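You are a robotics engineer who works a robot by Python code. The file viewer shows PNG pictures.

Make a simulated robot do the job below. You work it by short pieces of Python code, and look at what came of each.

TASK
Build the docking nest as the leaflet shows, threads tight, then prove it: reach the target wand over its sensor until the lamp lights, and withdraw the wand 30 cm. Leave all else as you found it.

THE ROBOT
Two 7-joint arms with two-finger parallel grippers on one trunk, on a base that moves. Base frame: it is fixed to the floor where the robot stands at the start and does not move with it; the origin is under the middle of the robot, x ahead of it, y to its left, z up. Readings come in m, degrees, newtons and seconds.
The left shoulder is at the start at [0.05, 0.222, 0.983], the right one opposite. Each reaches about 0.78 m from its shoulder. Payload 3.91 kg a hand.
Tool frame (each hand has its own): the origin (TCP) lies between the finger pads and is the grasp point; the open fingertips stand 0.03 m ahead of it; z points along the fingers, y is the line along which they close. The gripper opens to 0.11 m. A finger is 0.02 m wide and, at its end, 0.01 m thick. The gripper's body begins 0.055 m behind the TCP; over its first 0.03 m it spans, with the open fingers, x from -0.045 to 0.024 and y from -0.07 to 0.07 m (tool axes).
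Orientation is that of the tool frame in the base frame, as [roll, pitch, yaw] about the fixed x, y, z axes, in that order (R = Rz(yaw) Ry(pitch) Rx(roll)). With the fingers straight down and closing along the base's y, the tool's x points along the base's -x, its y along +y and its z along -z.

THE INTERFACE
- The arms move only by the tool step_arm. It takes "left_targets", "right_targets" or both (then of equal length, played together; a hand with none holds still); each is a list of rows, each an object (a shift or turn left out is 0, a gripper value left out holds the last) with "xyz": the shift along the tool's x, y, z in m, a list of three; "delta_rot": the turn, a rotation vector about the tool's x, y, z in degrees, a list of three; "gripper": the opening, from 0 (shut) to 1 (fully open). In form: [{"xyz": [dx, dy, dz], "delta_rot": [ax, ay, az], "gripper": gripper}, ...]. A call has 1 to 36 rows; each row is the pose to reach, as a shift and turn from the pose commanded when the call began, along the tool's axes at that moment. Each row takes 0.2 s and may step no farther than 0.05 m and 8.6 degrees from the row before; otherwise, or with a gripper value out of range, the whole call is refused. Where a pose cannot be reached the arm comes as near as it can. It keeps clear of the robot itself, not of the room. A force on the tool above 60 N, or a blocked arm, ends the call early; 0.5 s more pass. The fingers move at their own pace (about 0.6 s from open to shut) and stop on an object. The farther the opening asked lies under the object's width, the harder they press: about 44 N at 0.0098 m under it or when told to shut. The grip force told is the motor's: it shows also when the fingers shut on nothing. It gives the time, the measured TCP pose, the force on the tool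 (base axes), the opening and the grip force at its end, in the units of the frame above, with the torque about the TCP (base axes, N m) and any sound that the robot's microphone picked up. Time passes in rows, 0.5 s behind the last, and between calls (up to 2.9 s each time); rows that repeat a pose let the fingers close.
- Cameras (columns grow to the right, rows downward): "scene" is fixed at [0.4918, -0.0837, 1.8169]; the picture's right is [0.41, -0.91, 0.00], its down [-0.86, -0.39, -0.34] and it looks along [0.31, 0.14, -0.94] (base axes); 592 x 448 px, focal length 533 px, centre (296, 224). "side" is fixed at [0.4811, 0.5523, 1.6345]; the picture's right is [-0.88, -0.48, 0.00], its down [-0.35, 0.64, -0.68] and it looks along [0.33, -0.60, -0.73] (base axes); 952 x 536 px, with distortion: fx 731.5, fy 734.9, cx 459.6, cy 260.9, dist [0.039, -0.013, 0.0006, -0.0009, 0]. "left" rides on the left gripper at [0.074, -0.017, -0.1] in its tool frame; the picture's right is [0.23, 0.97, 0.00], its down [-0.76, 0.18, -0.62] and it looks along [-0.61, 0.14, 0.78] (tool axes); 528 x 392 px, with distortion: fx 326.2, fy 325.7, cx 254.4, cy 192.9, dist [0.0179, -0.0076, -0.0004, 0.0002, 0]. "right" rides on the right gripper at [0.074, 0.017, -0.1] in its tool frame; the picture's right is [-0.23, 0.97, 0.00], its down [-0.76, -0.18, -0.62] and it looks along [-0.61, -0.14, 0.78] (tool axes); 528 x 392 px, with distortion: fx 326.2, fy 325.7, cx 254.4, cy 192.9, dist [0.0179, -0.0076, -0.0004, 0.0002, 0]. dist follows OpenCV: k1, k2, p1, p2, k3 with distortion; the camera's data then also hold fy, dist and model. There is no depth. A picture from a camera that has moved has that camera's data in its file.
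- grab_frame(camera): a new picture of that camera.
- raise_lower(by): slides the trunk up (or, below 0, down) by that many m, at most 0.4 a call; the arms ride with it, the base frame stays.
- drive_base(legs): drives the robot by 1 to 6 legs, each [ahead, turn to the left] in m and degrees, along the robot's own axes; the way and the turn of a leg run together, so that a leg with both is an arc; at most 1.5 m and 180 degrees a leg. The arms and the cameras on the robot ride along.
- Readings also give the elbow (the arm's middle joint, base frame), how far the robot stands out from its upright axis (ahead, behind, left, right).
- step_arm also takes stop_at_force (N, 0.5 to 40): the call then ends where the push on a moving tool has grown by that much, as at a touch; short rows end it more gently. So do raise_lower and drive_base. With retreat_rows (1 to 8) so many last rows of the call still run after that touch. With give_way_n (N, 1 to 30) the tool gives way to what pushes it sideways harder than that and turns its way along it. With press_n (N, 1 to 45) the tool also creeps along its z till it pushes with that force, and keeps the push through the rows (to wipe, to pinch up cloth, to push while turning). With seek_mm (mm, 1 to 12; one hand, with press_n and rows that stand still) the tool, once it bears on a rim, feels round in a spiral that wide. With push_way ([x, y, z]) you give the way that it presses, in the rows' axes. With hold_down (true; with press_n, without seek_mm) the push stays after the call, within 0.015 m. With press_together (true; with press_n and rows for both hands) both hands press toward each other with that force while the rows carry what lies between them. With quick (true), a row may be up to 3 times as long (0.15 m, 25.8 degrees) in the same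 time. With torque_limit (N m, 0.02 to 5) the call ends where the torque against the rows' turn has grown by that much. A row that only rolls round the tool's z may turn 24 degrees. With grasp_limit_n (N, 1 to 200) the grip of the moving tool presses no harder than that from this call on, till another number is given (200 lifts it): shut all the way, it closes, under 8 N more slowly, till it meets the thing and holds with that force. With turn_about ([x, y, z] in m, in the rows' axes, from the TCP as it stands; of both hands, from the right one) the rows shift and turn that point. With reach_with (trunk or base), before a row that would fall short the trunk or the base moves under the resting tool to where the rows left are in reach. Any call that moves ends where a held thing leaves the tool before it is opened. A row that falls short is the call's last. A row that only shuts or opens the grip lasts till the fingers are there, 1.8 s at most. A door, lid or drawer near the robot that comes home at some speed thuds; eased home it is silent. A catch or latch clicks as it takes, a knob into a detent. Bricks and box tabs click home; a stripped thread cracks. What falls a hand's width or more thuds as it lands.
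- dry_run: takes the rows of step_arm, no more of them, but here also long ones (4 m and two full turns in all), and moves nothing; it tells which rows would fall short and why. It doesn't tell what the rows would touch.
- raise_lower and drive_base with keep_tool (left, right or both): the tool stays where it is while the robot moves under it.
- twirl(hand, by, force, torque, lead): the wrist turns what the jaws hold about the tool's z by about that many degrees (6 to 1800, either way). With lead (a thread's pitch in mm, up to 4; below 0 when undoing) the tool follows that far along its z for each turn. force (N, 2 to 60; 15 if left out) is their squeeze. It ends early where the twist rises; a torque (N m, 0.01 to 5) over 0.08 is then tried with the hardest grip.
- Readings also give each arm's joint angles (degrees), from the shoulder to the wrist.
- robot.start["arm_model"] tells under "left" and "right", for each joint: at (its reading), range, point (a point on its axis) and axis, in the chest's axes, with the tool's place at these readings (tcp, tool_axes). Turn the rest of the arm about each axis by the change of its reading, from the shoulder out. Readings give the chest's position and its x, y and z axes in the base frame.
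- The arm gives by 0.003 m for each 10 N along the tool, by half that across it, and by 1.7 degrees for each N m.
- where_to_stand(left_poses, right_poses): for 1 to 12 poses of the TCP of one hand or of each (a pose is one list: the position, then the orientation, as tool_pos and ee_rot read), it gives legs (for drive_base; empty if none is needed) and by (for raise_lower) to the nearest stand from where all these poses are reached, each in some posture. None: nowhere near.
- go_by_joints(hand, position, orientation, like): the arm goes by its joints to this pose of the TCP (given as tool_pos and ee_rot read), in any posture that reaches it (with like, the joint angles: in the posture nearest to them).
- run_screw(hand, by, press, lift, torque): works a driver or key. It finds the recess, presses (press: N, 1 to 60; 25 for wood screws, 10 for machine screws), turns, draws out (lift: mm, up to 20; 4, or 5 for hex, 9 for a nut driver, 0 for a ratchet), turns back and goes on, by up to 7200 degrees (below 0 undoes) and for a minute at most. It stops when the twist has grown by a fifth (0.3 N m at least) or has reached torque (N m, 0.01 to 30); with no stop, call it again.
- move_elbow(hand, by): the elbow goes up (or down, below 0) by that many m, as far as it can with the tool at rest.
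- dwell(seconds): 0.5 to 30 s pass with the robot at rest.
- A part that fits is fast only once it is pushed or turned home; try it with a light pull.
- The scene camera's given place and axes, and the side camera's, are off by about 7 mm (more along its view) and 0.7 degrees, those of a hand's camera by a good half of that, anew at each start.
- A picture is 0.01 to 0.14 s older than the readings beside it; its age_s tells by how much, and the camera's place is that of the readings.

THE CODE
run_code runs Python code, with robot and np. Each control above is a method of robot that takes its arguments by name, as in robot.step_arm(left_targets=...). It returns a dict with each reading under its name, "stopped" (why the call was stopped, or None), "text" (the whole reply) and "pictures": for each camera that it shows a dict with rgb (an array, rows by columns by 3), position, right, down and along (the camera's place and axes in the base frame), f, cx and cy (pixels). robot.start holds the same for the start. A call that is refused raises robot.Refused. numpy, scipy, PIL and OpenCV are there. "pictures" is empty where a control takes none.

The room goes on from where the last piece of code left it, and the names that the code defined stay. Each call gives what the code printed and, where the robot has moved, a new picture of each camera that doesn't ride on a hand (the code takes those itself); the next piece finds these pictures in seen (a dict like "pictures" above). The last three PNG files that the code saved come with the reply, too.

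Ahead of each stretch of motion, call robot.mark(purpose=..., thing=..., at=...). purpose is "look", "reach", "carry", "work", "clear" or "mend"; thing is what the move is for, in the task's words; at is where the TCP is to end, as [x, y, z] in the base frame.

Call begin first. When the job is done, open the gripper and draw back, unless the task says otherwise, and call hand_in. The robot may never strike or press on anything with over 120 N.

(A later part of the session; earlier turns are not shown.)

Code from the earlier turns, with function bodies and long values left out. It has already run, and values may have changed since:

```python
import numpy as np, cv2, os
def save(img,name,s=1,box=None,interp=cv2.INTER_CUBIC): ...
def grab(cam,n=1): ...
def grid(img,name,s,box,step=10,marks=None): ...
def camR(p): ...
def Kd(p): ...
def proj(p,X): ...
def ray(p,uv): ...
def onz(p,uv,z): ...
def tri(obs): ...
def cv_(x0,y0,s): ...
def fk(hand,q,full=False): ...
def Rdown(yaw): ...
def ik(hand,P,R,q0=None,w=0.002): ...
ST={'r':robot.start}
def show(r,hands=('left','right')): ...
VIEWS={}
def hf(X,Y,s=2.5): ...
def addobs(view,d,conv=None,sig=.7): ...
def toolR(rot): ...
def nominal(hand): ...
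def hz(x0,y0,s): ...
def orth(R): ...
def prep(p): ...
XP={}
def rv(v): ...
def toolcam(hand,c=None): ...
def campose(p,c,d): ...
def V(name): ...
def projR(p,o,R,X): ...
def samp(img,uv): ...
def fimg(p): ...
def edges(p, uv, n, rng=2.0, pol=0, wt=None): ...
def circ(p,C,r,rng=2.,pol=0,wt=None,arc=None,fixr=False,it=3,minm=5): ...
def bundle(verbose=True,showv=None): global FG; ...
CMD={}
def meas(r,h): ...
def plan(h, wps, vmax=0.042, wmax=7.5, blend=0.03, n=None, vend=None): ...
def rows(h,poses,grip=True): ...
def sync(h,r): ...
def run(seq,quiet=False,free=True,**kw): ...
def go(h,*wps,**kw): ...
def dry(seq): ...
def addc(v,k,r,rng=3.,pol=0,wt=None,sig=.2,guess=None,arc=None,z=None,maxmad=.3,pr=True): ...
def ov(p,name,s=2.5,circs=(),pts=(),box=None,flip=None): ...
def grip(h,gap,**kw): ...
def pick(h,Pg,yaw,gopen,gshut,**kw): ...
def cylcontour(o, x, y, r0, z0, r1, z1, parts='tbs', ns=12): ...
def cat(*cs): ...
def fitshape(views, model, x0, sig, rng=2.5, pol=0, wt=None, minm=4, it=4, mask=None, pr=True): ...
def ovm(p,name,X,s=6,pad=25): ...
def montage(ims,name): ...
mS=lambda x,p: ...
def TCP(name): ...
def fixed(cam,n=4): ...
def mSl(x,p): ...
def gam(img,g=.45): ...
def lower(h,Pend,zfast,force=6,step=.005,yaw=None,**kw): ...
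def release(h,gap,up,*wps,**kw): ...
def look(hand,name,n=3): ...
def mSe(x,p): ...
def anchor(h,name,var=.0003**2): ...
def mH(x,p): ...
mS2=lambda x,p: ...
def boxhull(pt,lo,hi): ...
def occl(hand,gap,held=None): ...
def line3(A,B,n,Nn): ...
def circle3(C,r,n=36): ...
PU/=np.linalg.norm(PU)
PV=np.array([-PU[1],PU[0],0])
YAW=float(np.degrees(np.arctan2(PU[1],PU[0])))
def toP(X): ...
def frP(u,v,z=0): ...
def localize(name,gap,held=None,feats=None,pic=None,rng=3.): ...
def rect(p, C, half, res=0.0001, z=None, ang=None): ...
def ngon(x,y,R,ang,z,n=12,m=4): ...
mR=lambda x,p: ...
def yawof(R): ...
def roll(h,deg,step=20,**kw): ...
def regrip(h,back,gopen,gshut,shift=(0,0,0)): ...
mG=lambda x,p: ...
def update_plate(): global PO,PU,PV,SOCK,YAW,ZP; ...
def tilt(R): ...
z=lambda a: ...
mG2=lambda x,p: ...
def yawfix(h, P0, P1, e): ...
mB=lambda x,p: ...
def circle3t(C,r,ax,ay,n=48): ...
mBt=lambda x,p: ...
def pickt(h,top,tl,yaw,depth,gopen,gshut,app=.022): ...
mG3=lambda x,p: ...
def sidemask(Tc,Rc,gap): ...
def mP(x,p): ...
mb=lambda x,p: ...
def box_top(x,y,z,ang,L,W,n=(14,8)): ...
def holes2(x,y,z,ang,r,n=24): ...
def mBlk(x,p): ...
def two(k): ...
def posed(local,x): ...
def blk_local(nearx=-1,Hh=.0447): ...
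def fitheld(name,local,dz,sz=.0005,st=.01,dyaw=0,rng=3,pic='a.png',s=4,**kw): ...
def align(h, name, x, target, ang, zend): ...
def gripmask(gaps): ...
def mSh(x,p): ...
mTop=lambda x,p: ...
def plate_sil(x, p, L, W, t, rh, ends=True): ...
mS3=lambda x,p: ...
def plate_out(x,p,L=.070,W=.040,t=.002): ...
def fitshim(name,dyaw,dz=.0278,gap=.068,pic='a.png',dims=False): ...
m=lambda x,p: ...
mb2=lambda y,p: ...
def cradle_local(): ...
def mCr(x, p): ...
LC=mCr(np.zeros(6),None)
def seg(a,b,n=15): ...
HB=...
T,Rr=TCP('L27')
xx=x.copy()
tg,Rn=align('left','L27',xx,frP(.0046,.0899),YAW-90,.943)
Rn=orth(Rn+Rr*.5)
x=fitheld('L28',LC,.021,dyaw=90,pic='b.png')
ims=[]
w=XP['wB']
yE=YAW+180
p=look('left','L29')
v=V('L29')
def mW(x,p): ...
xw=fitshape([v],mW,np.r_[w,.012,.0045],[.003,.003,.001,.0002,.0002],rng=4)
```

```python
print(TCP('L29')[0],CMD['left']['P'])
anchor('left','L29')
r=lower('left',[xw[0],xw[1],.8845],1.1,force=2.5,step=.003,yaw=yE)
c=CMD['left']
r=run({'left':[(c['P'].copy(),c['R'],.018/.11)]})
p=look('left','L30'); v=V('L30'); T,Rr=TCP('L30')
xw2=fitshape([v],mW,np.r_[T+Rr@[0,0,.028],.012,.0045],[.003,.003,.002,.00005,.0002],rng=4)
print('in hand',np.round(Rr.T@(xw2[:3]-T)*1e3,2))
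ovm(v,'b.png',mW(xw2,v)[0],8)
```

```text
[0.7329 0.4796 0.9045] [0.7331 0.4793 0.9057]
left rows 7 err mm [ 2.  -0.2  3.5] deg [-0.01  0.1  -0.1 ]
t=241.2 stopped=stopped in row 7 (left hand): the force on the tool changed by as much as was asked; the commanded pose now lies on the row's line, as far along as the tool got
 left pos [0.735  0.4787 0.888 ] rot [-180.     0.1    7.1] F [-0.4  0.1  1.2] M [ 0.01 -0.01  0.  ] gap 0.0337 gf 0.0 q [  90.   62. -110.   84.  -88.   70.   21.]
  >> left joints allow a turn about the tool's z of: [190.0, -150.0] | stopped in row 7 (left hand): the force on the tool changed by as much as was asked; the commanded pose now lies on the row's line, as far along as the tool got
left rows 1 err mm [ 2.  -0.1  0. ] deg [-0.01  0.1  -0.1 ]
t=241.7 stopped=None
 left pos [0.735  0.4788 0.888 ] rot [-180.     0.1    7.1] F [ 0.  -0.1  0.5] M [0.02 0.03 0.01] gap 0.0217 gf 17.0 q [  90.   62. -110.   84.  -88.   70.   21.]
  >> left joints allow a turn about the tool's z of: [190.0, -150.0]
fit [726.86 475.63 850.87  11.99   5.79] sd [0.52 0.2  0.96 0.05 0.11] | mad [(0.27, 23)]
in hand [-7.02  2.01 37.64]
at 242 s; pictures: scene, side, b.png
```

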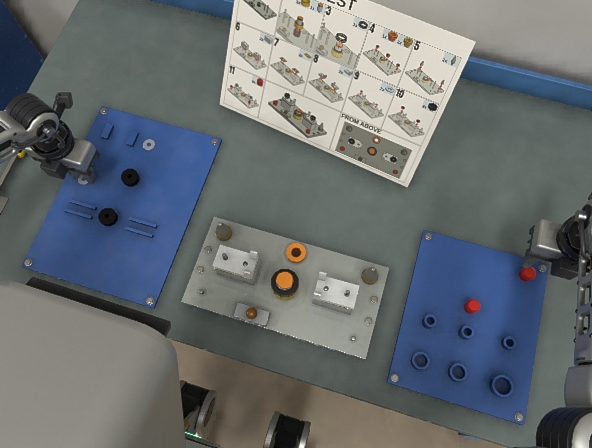

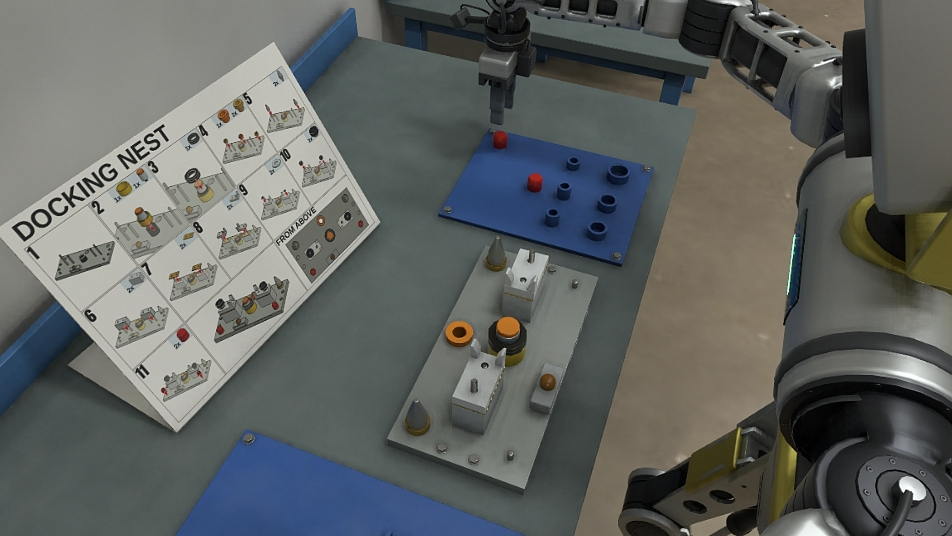

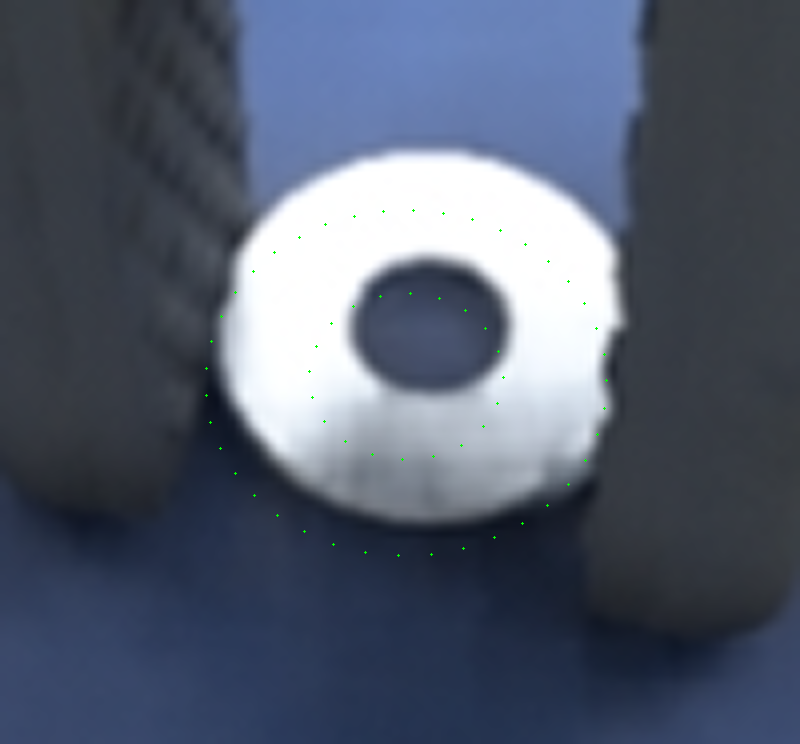

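```python
def fitwasher(name,guess=(-.003,0,.028),pic='b.png'):
    v=V(name); T,Rr=TCP(name); m=occl(v['hand'],.0225)
    def mW2(x,p):
        X,Tg,Nn=cat(circle3([0,0,0],x[3],48),circle3([0,0,0],x[4],24)); return posed((X,Tg,Nn),np.r_[x[:3],0,x[5],x[6]])
    def mask(p,X,uv):
        l=(X-T)@Rr; return np.abs(l[:,1])<.0085
    t=np.radians(tilt(Rr)[0])
    xw=fitshape([v],mW2,np.r_[T+Rr@guess,.012,.0045,t],[.003,.003,.0006,.0001,.0002,.02,.02],rng=5,mask=mask,it=5)
    print('  washer plate mm',np.round(toP(xw[:3])*1e3,2),'in hand',np.round(Rr.T@(xw[:3]-T)*1e3,2),'tilt',np.round(np.degrees(xw[5:]),2))
    if pic: ovm(v,pic,mW2(xw,v)[0],8)
    return xw
xw2=fitwasher('L30')
```

```text
fit [728.95 477.83 860.54  12.     4.49 -17.29  15.59] sd [ 0.34  0.12  0.56  0.08  0.04 13.49 14.03] | mad [(0.14, 48)]
  washer plate mm [ 91.33 442.3   -5.34] in hand [-4.69  0.09 27.96] tilt [-0.99  0.89]
at 242 s; pictures: b.png
```

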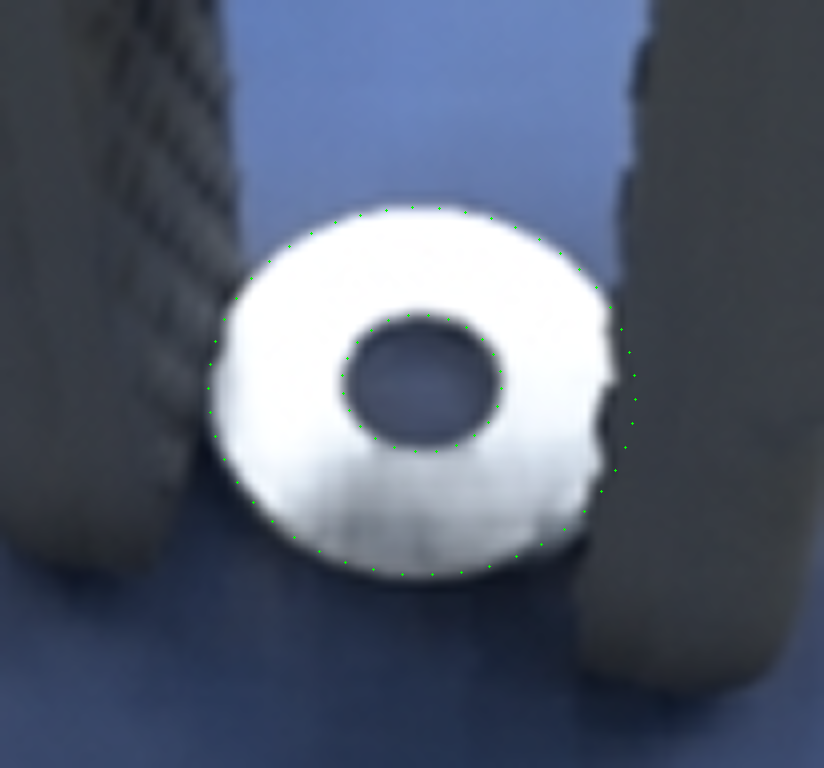

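```python
sL=frP(.0048,.1079); tgt=sL+.0047*PU; P0=CMD['left']['P'].copy()
robot.mark(purpose='carry',thing='washer',at=[float(tgt[0]),float(tgt[1]),.957])
r=go('left',(P0+[0,0,.04],yE),([.71,.30,.99],yE),([tgt[0],tgt[1]+.015,.995],yE),([tgt[0],tgt[1],.983],yE),vmax=.035)
HW=([-0.018,-0.013,0.024],[0.009,0.013,0.032])
p=look('left','L31'); localize('L31',.0217,HW,feats=['eF','eN','eL','eR','sens','grom'],pic='a.png'); xw2=fitwasher('L31',(-.0047,0,.028))
```

```text
left rows 14 err mm [ 0.4  1.1 -0.3] deg [-0.19 -0.13  0.7 ]
t=245.0 stopped=None
 left pos [0.6901 0.1369 0.9827] rot [179.8  -0.1   7.9] F [ 0.1 -0.3 -0.3] M [-0.01 -0.06  0.02] gap 0.0217 gf 17.4 q [ 100.   27. -102.  111.  -84.   80.   83.]
  >> left joints allow a turn about the tool's z of: [250.0, -90.0]
L31 TCP [0.6895 0.1366 0.982 ] plate mm [  9.37 108.69 116.13] rpy [   0.2    -0.18 -179.34] d [-0.35 -0.35 -0.78] sd [0.19 0.18 0.22] cmd-act [ 0.34 -0.47  0.91]
    {'sens': (9, 0.9, 0.9), 'grom': (51, 0.06, 0.14), 'eN': (28, -0.02, 0.04), 'eL': (28, -0.08, 0.1)}
fit [685.62 136.   954.21  12.16   4.02   4.64  -0.65] sd [ 0.38  0.15  0.65  0.14  0.05 13.76 18.5 ] | mad [(0.26, 43)]
  washer plate mm [  5.49 108.6   88.33] in hand [-3.94 -0.02 27.78] tilt [ 0.27 -0.04]
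at 245 s; pictures: scene, side, a.png, b.png
```

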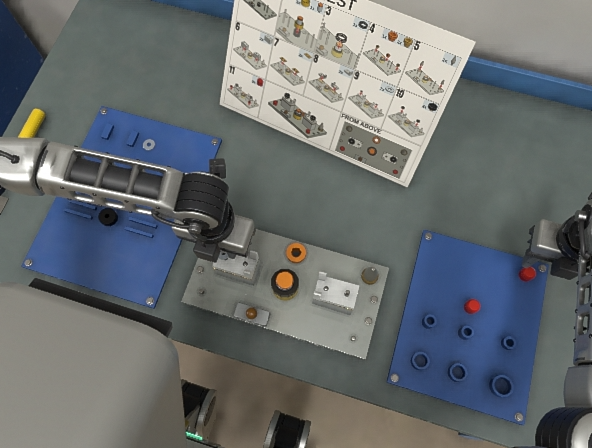

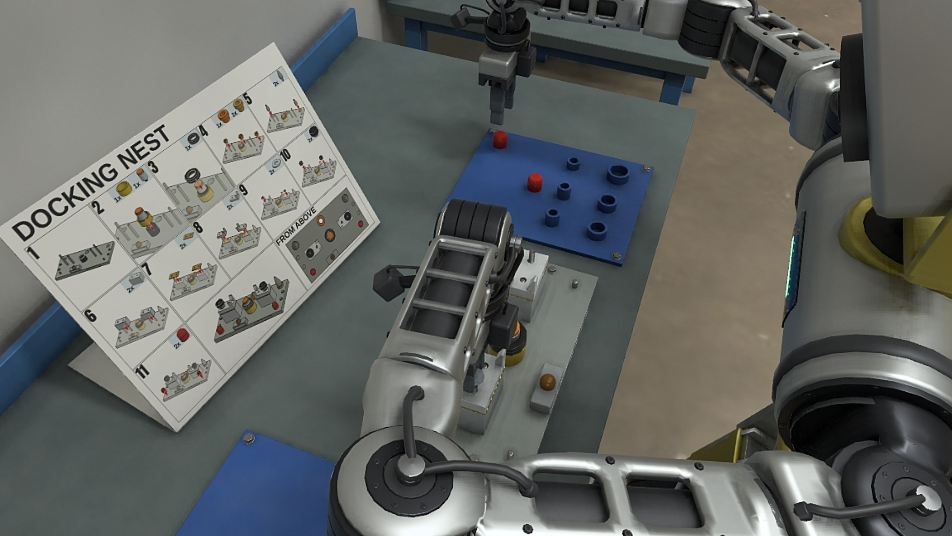

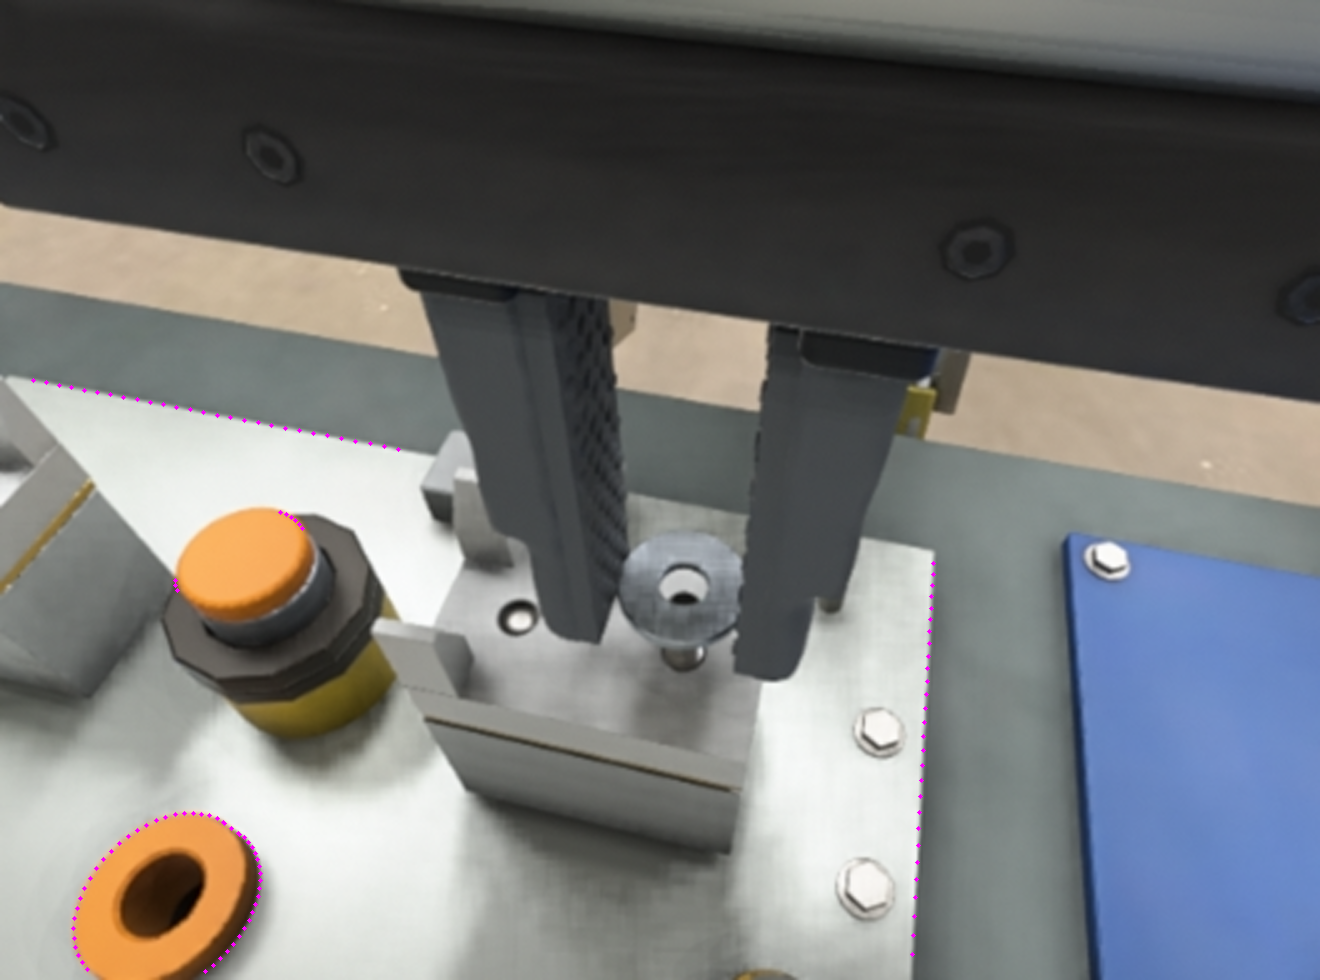

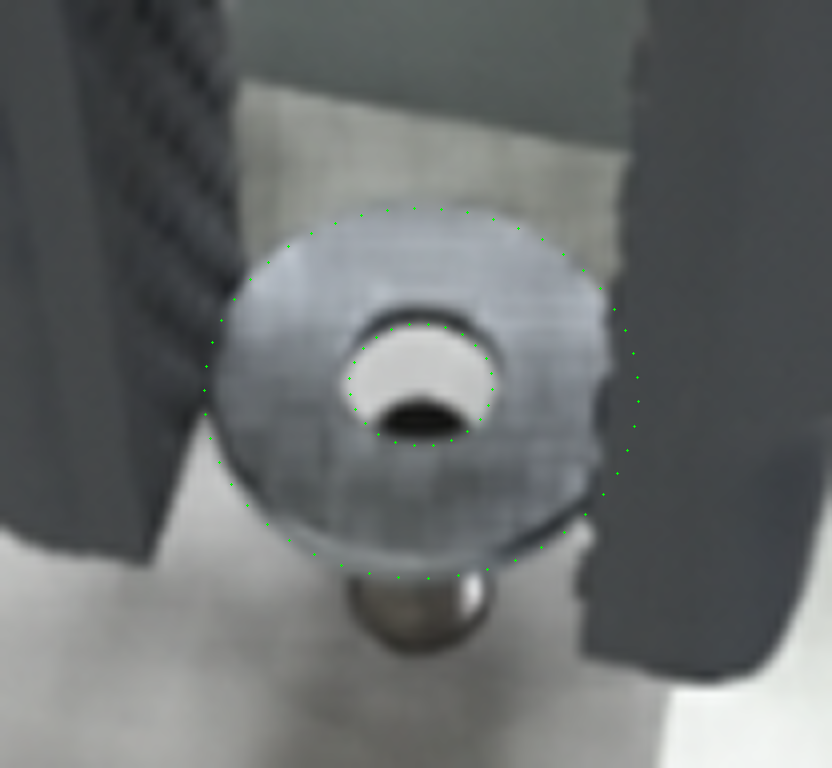

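```python
v=V('L31'); T,Rr=TCP('L31'); Wc=T+Rr@np.array([-.00469,.00009,.02796]); print(toP(Wc)*1e3)
X=np.vstack([circle3(frP(.0047,.1079,.0805),.003,20)[0],circle3(frP(.0047,.1079,.061),.0044,30)[0],circle3(frP(.0050,.0719,.060),.0025,16)[0],circle3(Wc,.0045,24)[0]])
ovm(v,'a.png',X,9,pad=12)
```

```text
[  4.7398 108.4817  88.1565]
at 245 s; pictures: a.png
```

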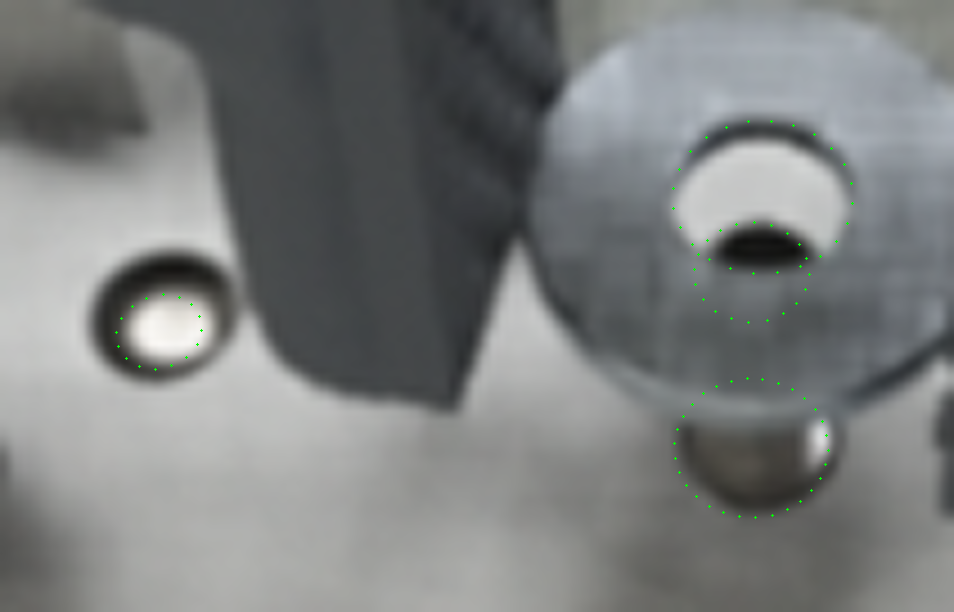

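```python
tg=CMD['left']['P'].copy()-.0002*PU+.0002*PV; tg[2]=.953
r=lower('left',tg,1.1,force=3.5,step=.003)
p=look('left','L32'); localize('L32',.0217,HW,feats=['eF','eN','eL','eR','sens','grom']); save(p['rgb'][::-1,::-1].copy(),'a.png',2.5)
```

```text
left rows 10 err mm [ 1.1 -0.6 22. ] deg [ 0.12 -0.14  0.15]
t=246.3 stopped=stopped in row 4 (left hand): the force on the tool changed by as much as was asked; the commanded pose now lies on the row's line, as far along as the tool got
 left pos [0.6907 0.1357 0.975 ] rot [180.   -0.2   7.7] F [-0.4  0.3 -1.2] M [-0.04 -0.01  0.04] gap 0.0216 gf 16.7 q [  99.   27. -103.  111.  -85.   79.   83.]
  >> left joints allow a turn about the tool's z of: [250.0, -90.0] | stopped in row 4 (left hand): the force on the tool changed by as much as was asked; the commanded pose now lies on the row's line, as far along as the tool got
L32 TCP [0.6894 0.1358 0.9745] plate mm [  9.21 107.91 108.6 ] rpy [   0.17    0.06 -179.47] d [-0.42  0.49 -0.92] sd [0.18 0.17 0.19] cmd-act [0.18 0.49 0.52]
    {'sens': (9, 1.04, 1.04), 'grom': (51, 0.07, 0.14), 'eN': (33, 0.05, 0.06), 'eL': (29, -0.1, 0.11)}
at 246 s; pictures: scene, side, a.png
```

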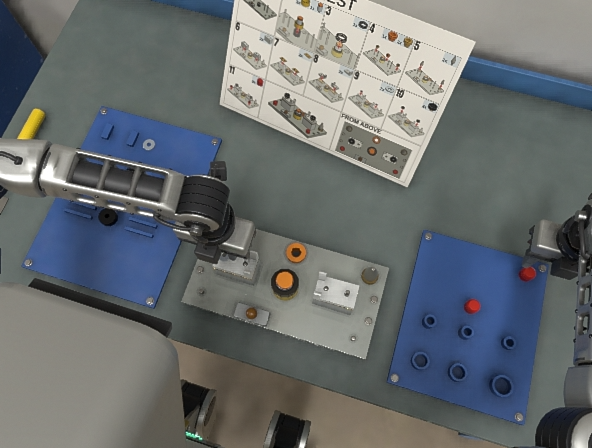

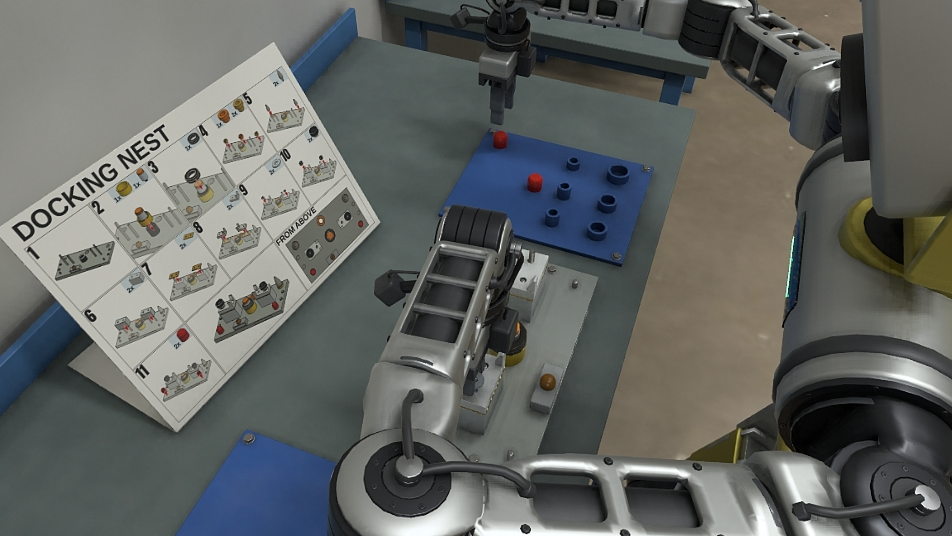

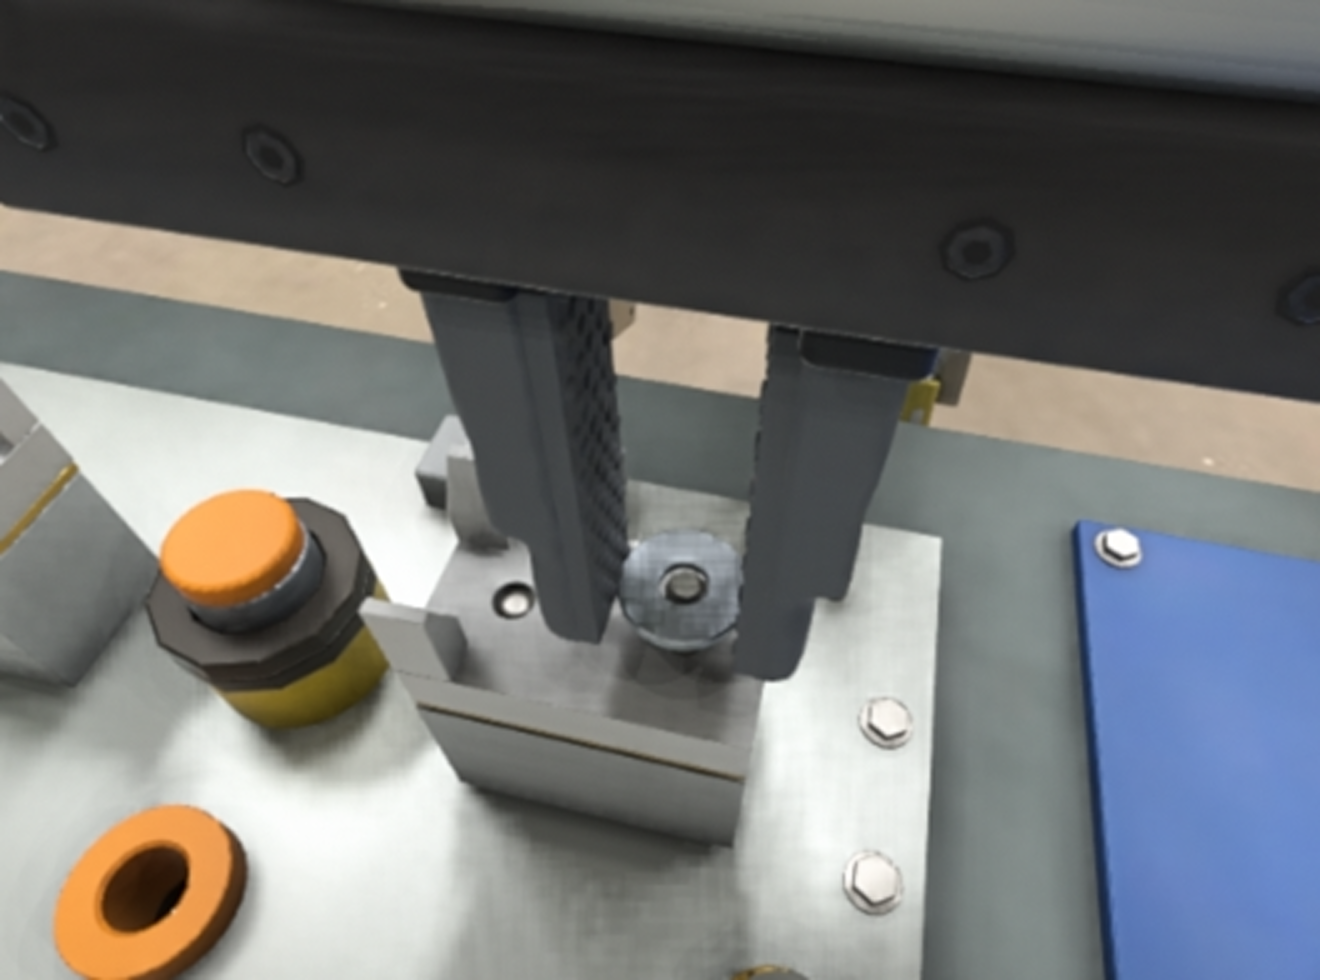

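```python
v=V('L32'); T,Rr=TCP('L32'); Wc=T+Rr@np.array([-.00469,.00009,.02796]); print(toP(Wc)*1e3)
X=np.vstack([circle3(Wc,.012,40)[0],circle3(Wc,.0045,24)[0]])
a=ovm(v,None,X,9,pad=6); b=cv2.resize(np.ascontiguousarray(VIEWS['L32']['rgb'][::-1,::-1][218:250,257:291]),None,fx=18,fy=18,interpolation=cv2.INTER_CUBIC)
montage([a,b],'a.png')
```

```text
[  4.5748 107.7935  80.6338]
at 246 s; pictures: a.png
```

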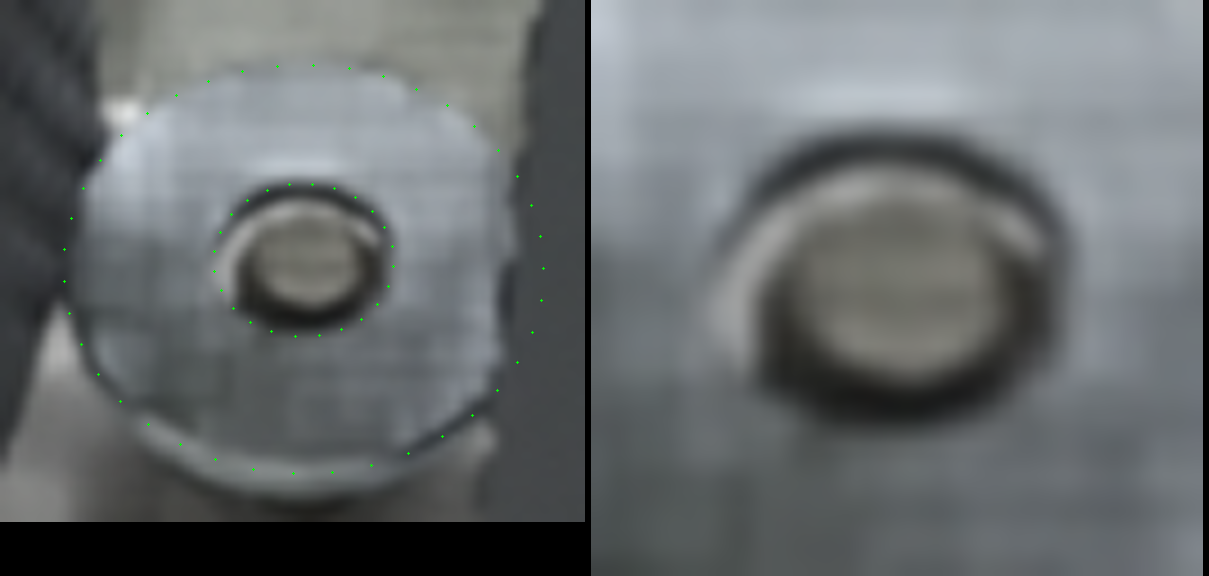

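```python
c=CMD['left']; sh=c['R'].T@(.0003*PU+.0006*PV)
rws=[dict(xyz=[float(a) for a in sh*min(1,(i+1)/2)]) for i in range(9)]
r=robot.step_arm(left_targets=rws,press_n=4); ST['r']=r; sync('left',r); show(r,['left'])
p=look('left','L33'); localize('L33',.0217,HW,feats=['eF','eN','eL','eR','sens','grom']); save(p['rgb'][::-1,::-1].copy(),'a.png',2.5)
```

```text
t=248.3 stopped=None
 left pos [0.6911 0.1358 0.9749] rot [179.8   0.    7.7] F [-2.1 -0.1  3.9] M [-0.02  0.1   0.  ] gap 0.0216 gf 16.6 q [  99.   27. -102.  110.  -85.   79.   82.]
L33 TCP [0.6897 0.1361 0.9742] plate mm [  9.49 108.16 108.37] rpy [  -0.03   -0.13 -179.5 ] d [-0.6   0.62 -1.37] sd [0.18 0.17 0.19] cmd-act [ 1.45 -0.26  0.65]
    {'sens': (10, 1.08, 1.08), 'grom': (51, -0.02, 0.15), 'eN': (33, 0.02, 0.09), 'eL': (29, -0.09, 0.09)}
at 248 s; pictures: scene, side, a.png
```

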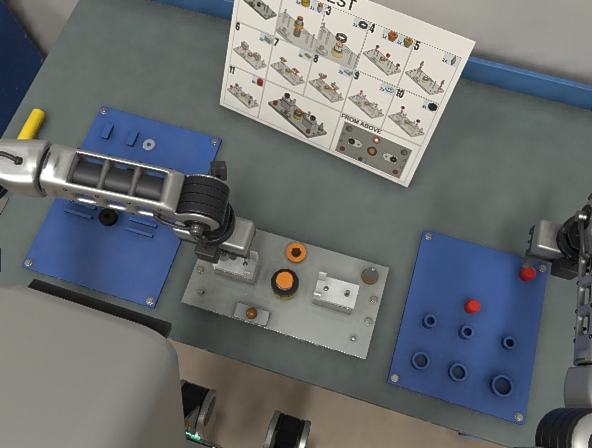

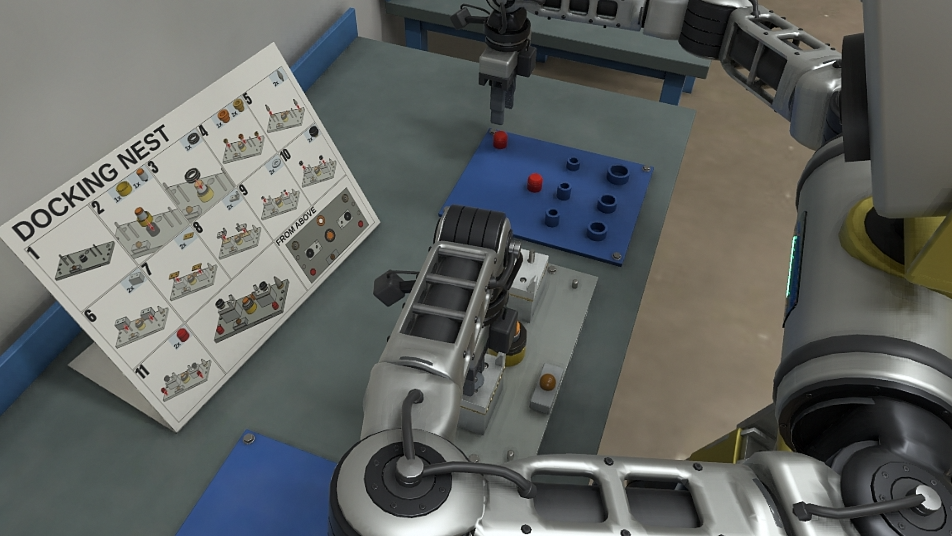

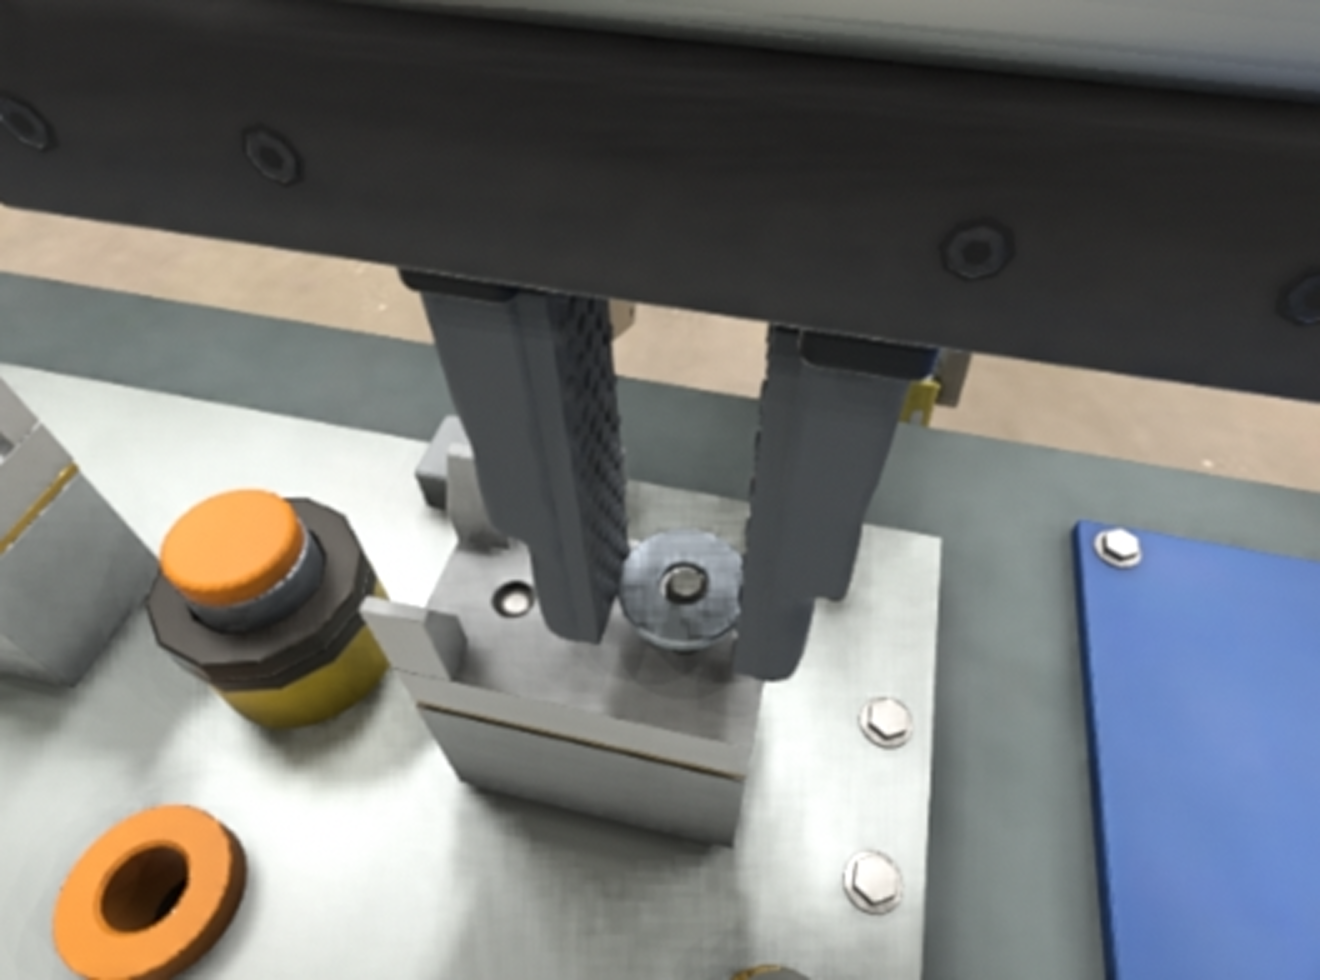

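```python
c=CMD['left']; sh=c['R'].T@(-.0003*PU+.0011*PV)
rws=[dict(xyz=[float(a) for a in sh*min(1,(i+1)/3)]) for i in range(9)]
r=robot.step_arm(left_targets=rws,press_n=3.5); ST['r']=r; sync('left',r); show(r,['left'])
p=look('left','L34'); localize('L34',.0217,HW,feats=['eF','eN','eL','eR','sens','grom']); save(p['rgb'][::-1,::-1].copy(),'a.png',2.5)
```

```text
t=250.5 stopped=None
 left pos [0.6903 0.1368 0.9768] rot [179.7  -0.1   7.7] F [-1.6 -2.1  3.9] M [-0.09  0.07  0.02] gap 0.0216 gf 17.0 q [  99.   28. -102.  111.  -85.   79.   82.]
L34 TCP [0.6895 0.1368 0.9744] plate mm [  9.38 108.87 108.56] rpy [   0.1    -0.39 -179.46] d [-0.63 -0.06 -2.31] sd [0.18 0.17 0.19] cmd-act [0.85 0.04 2.36]
    {'sens': (9, 1.0, 1.0), 'grom': (52, -0.01, 0.18), 'eN': (34, -0.02, 0.05), 'eL': (29, -0.19, 0.19)}
at 251 s; pictures: scene, side, a.png
```

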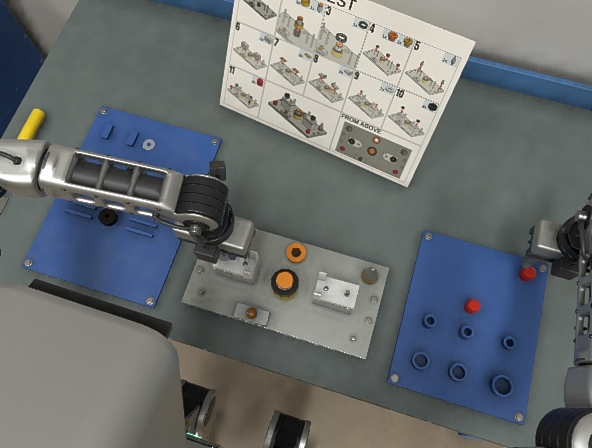

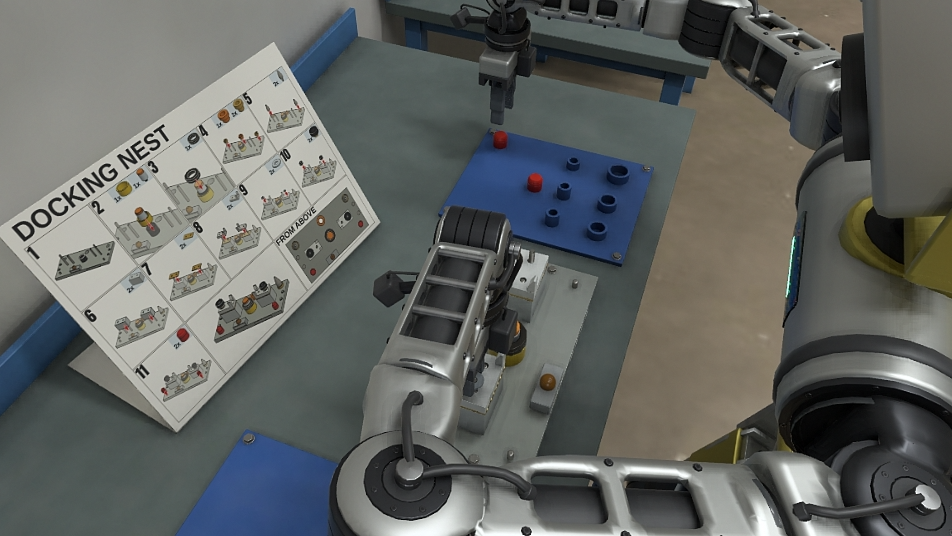

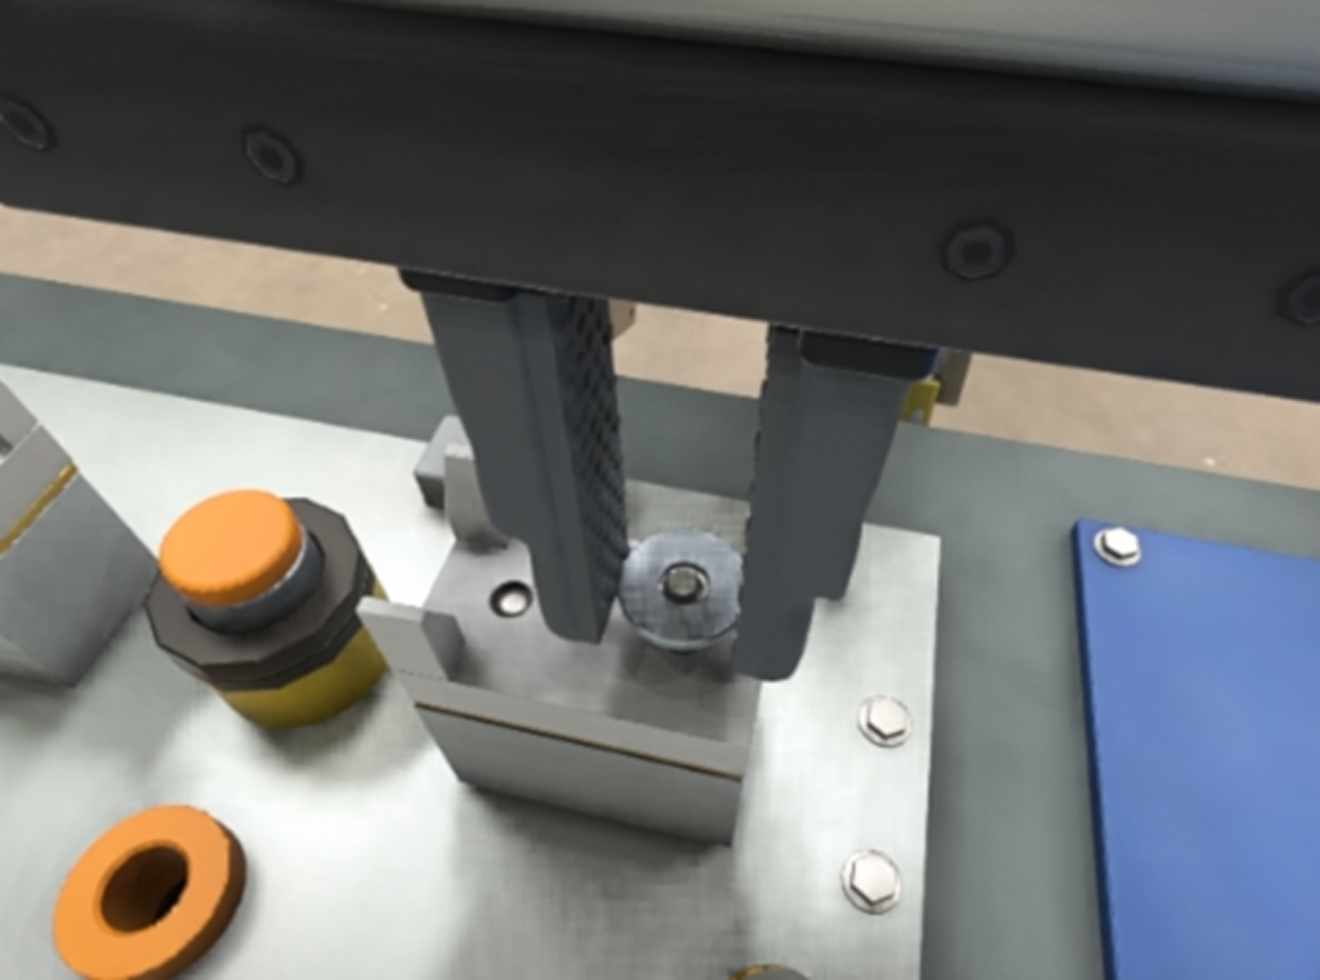

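```python
ims=[cv2.resize(np.ascontiguousarray(VIEWS[n]['rgb'][::-1,::-1][220:248,259:288]),None,fx=15,fy=15,interpolation=cv2.INTER_CUBIC) for n in ['L32','L33','L34']]
montage(ims,'a.png')
ims=[cv2.resize(np.ascontiguousarray(VIEWS[n]['rgb'][::-1,::-1][b[1]:b[3],b[0]:b[2]]),None,fx=12,fy=12,interpolation=cv2.INTER_CUBIC) for n,b in [('L28',(297,205,335,256)),('L24',(240,232,280,285))]]
montage(ims,'b.png')
```

```text
at 251 s; pictures: a.png, b.png
```

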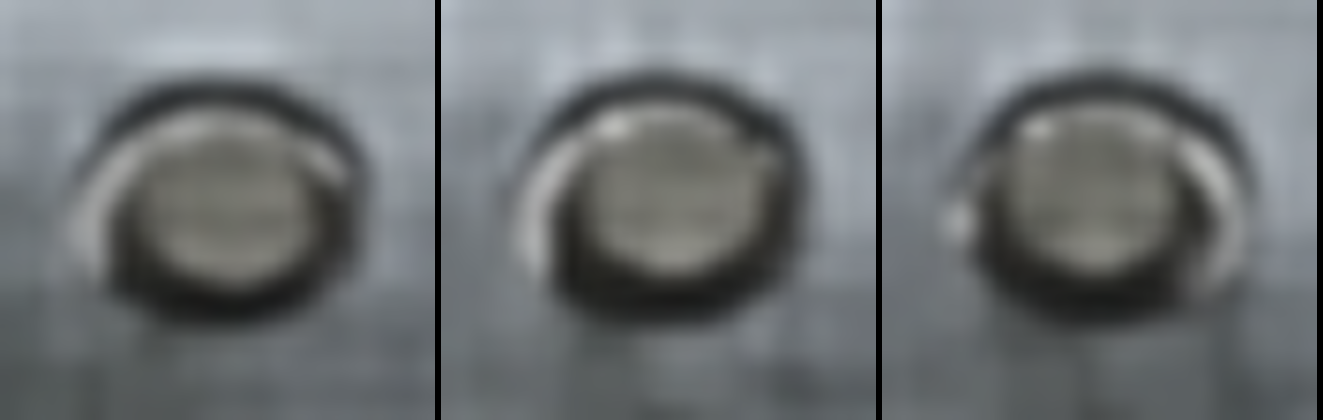

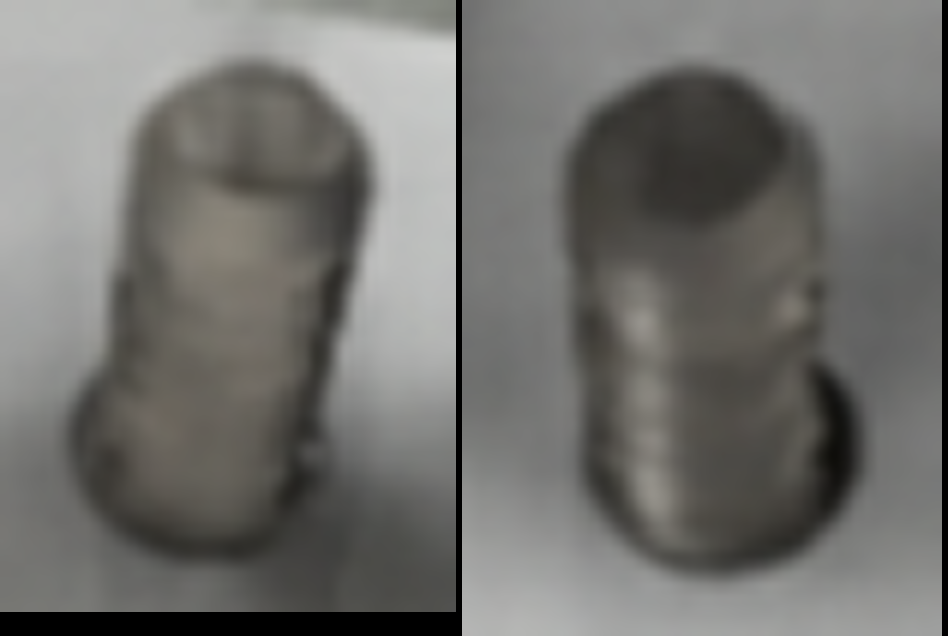

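```python
c=CMD['left']; sh=c['R'].T@(-.0012*PU-.0006*PV)
rws=[dict(xyz=[float(a) for a in sh*min(1,(i+1)/3)]) for i in range(9)]
r=robot.step_arm(left_targets=rws,press_n=4); ST['r']=r; sync('left',r); show(r,['left'])
p=look('left','L35'); localize('L35',.0217,HW,feats=['eF','eN','eL','eR','sens','grom']); save(p['rgb'][::-1,::-1].copy(),'a.png',2.5)
```

```text
t=252.6 stopped=None
 left pos [0.6885 0.136  0.9668] rot [179.9  -0.2   7.7] F [-0.6 -1.4 -0.7] M [-0.02  0.03 -0.04] gap 0.0216 gf 16.6 q [  98.   27. -103.  111.  -86.   79.   83.]
L35 TCP [0.6885 0.1366 0.966 ] plate mm [  8.41 108.8  100.15] rpy [   0.16   -0.1  -179.47] d [-0.31  0.68 -0.71] sd [0.17 0.16 0.18] cmd-act [ 0.   -0.57  0.77]
    {'sens': (9, 1.15, 1.15), 'grom': (53, 0.12, 0.16), 'eN': (33, -0.03, 0.07), 'eL': (29, -0.06, 0.11)}
at 253 s; pictures: scene, side, a.png
```

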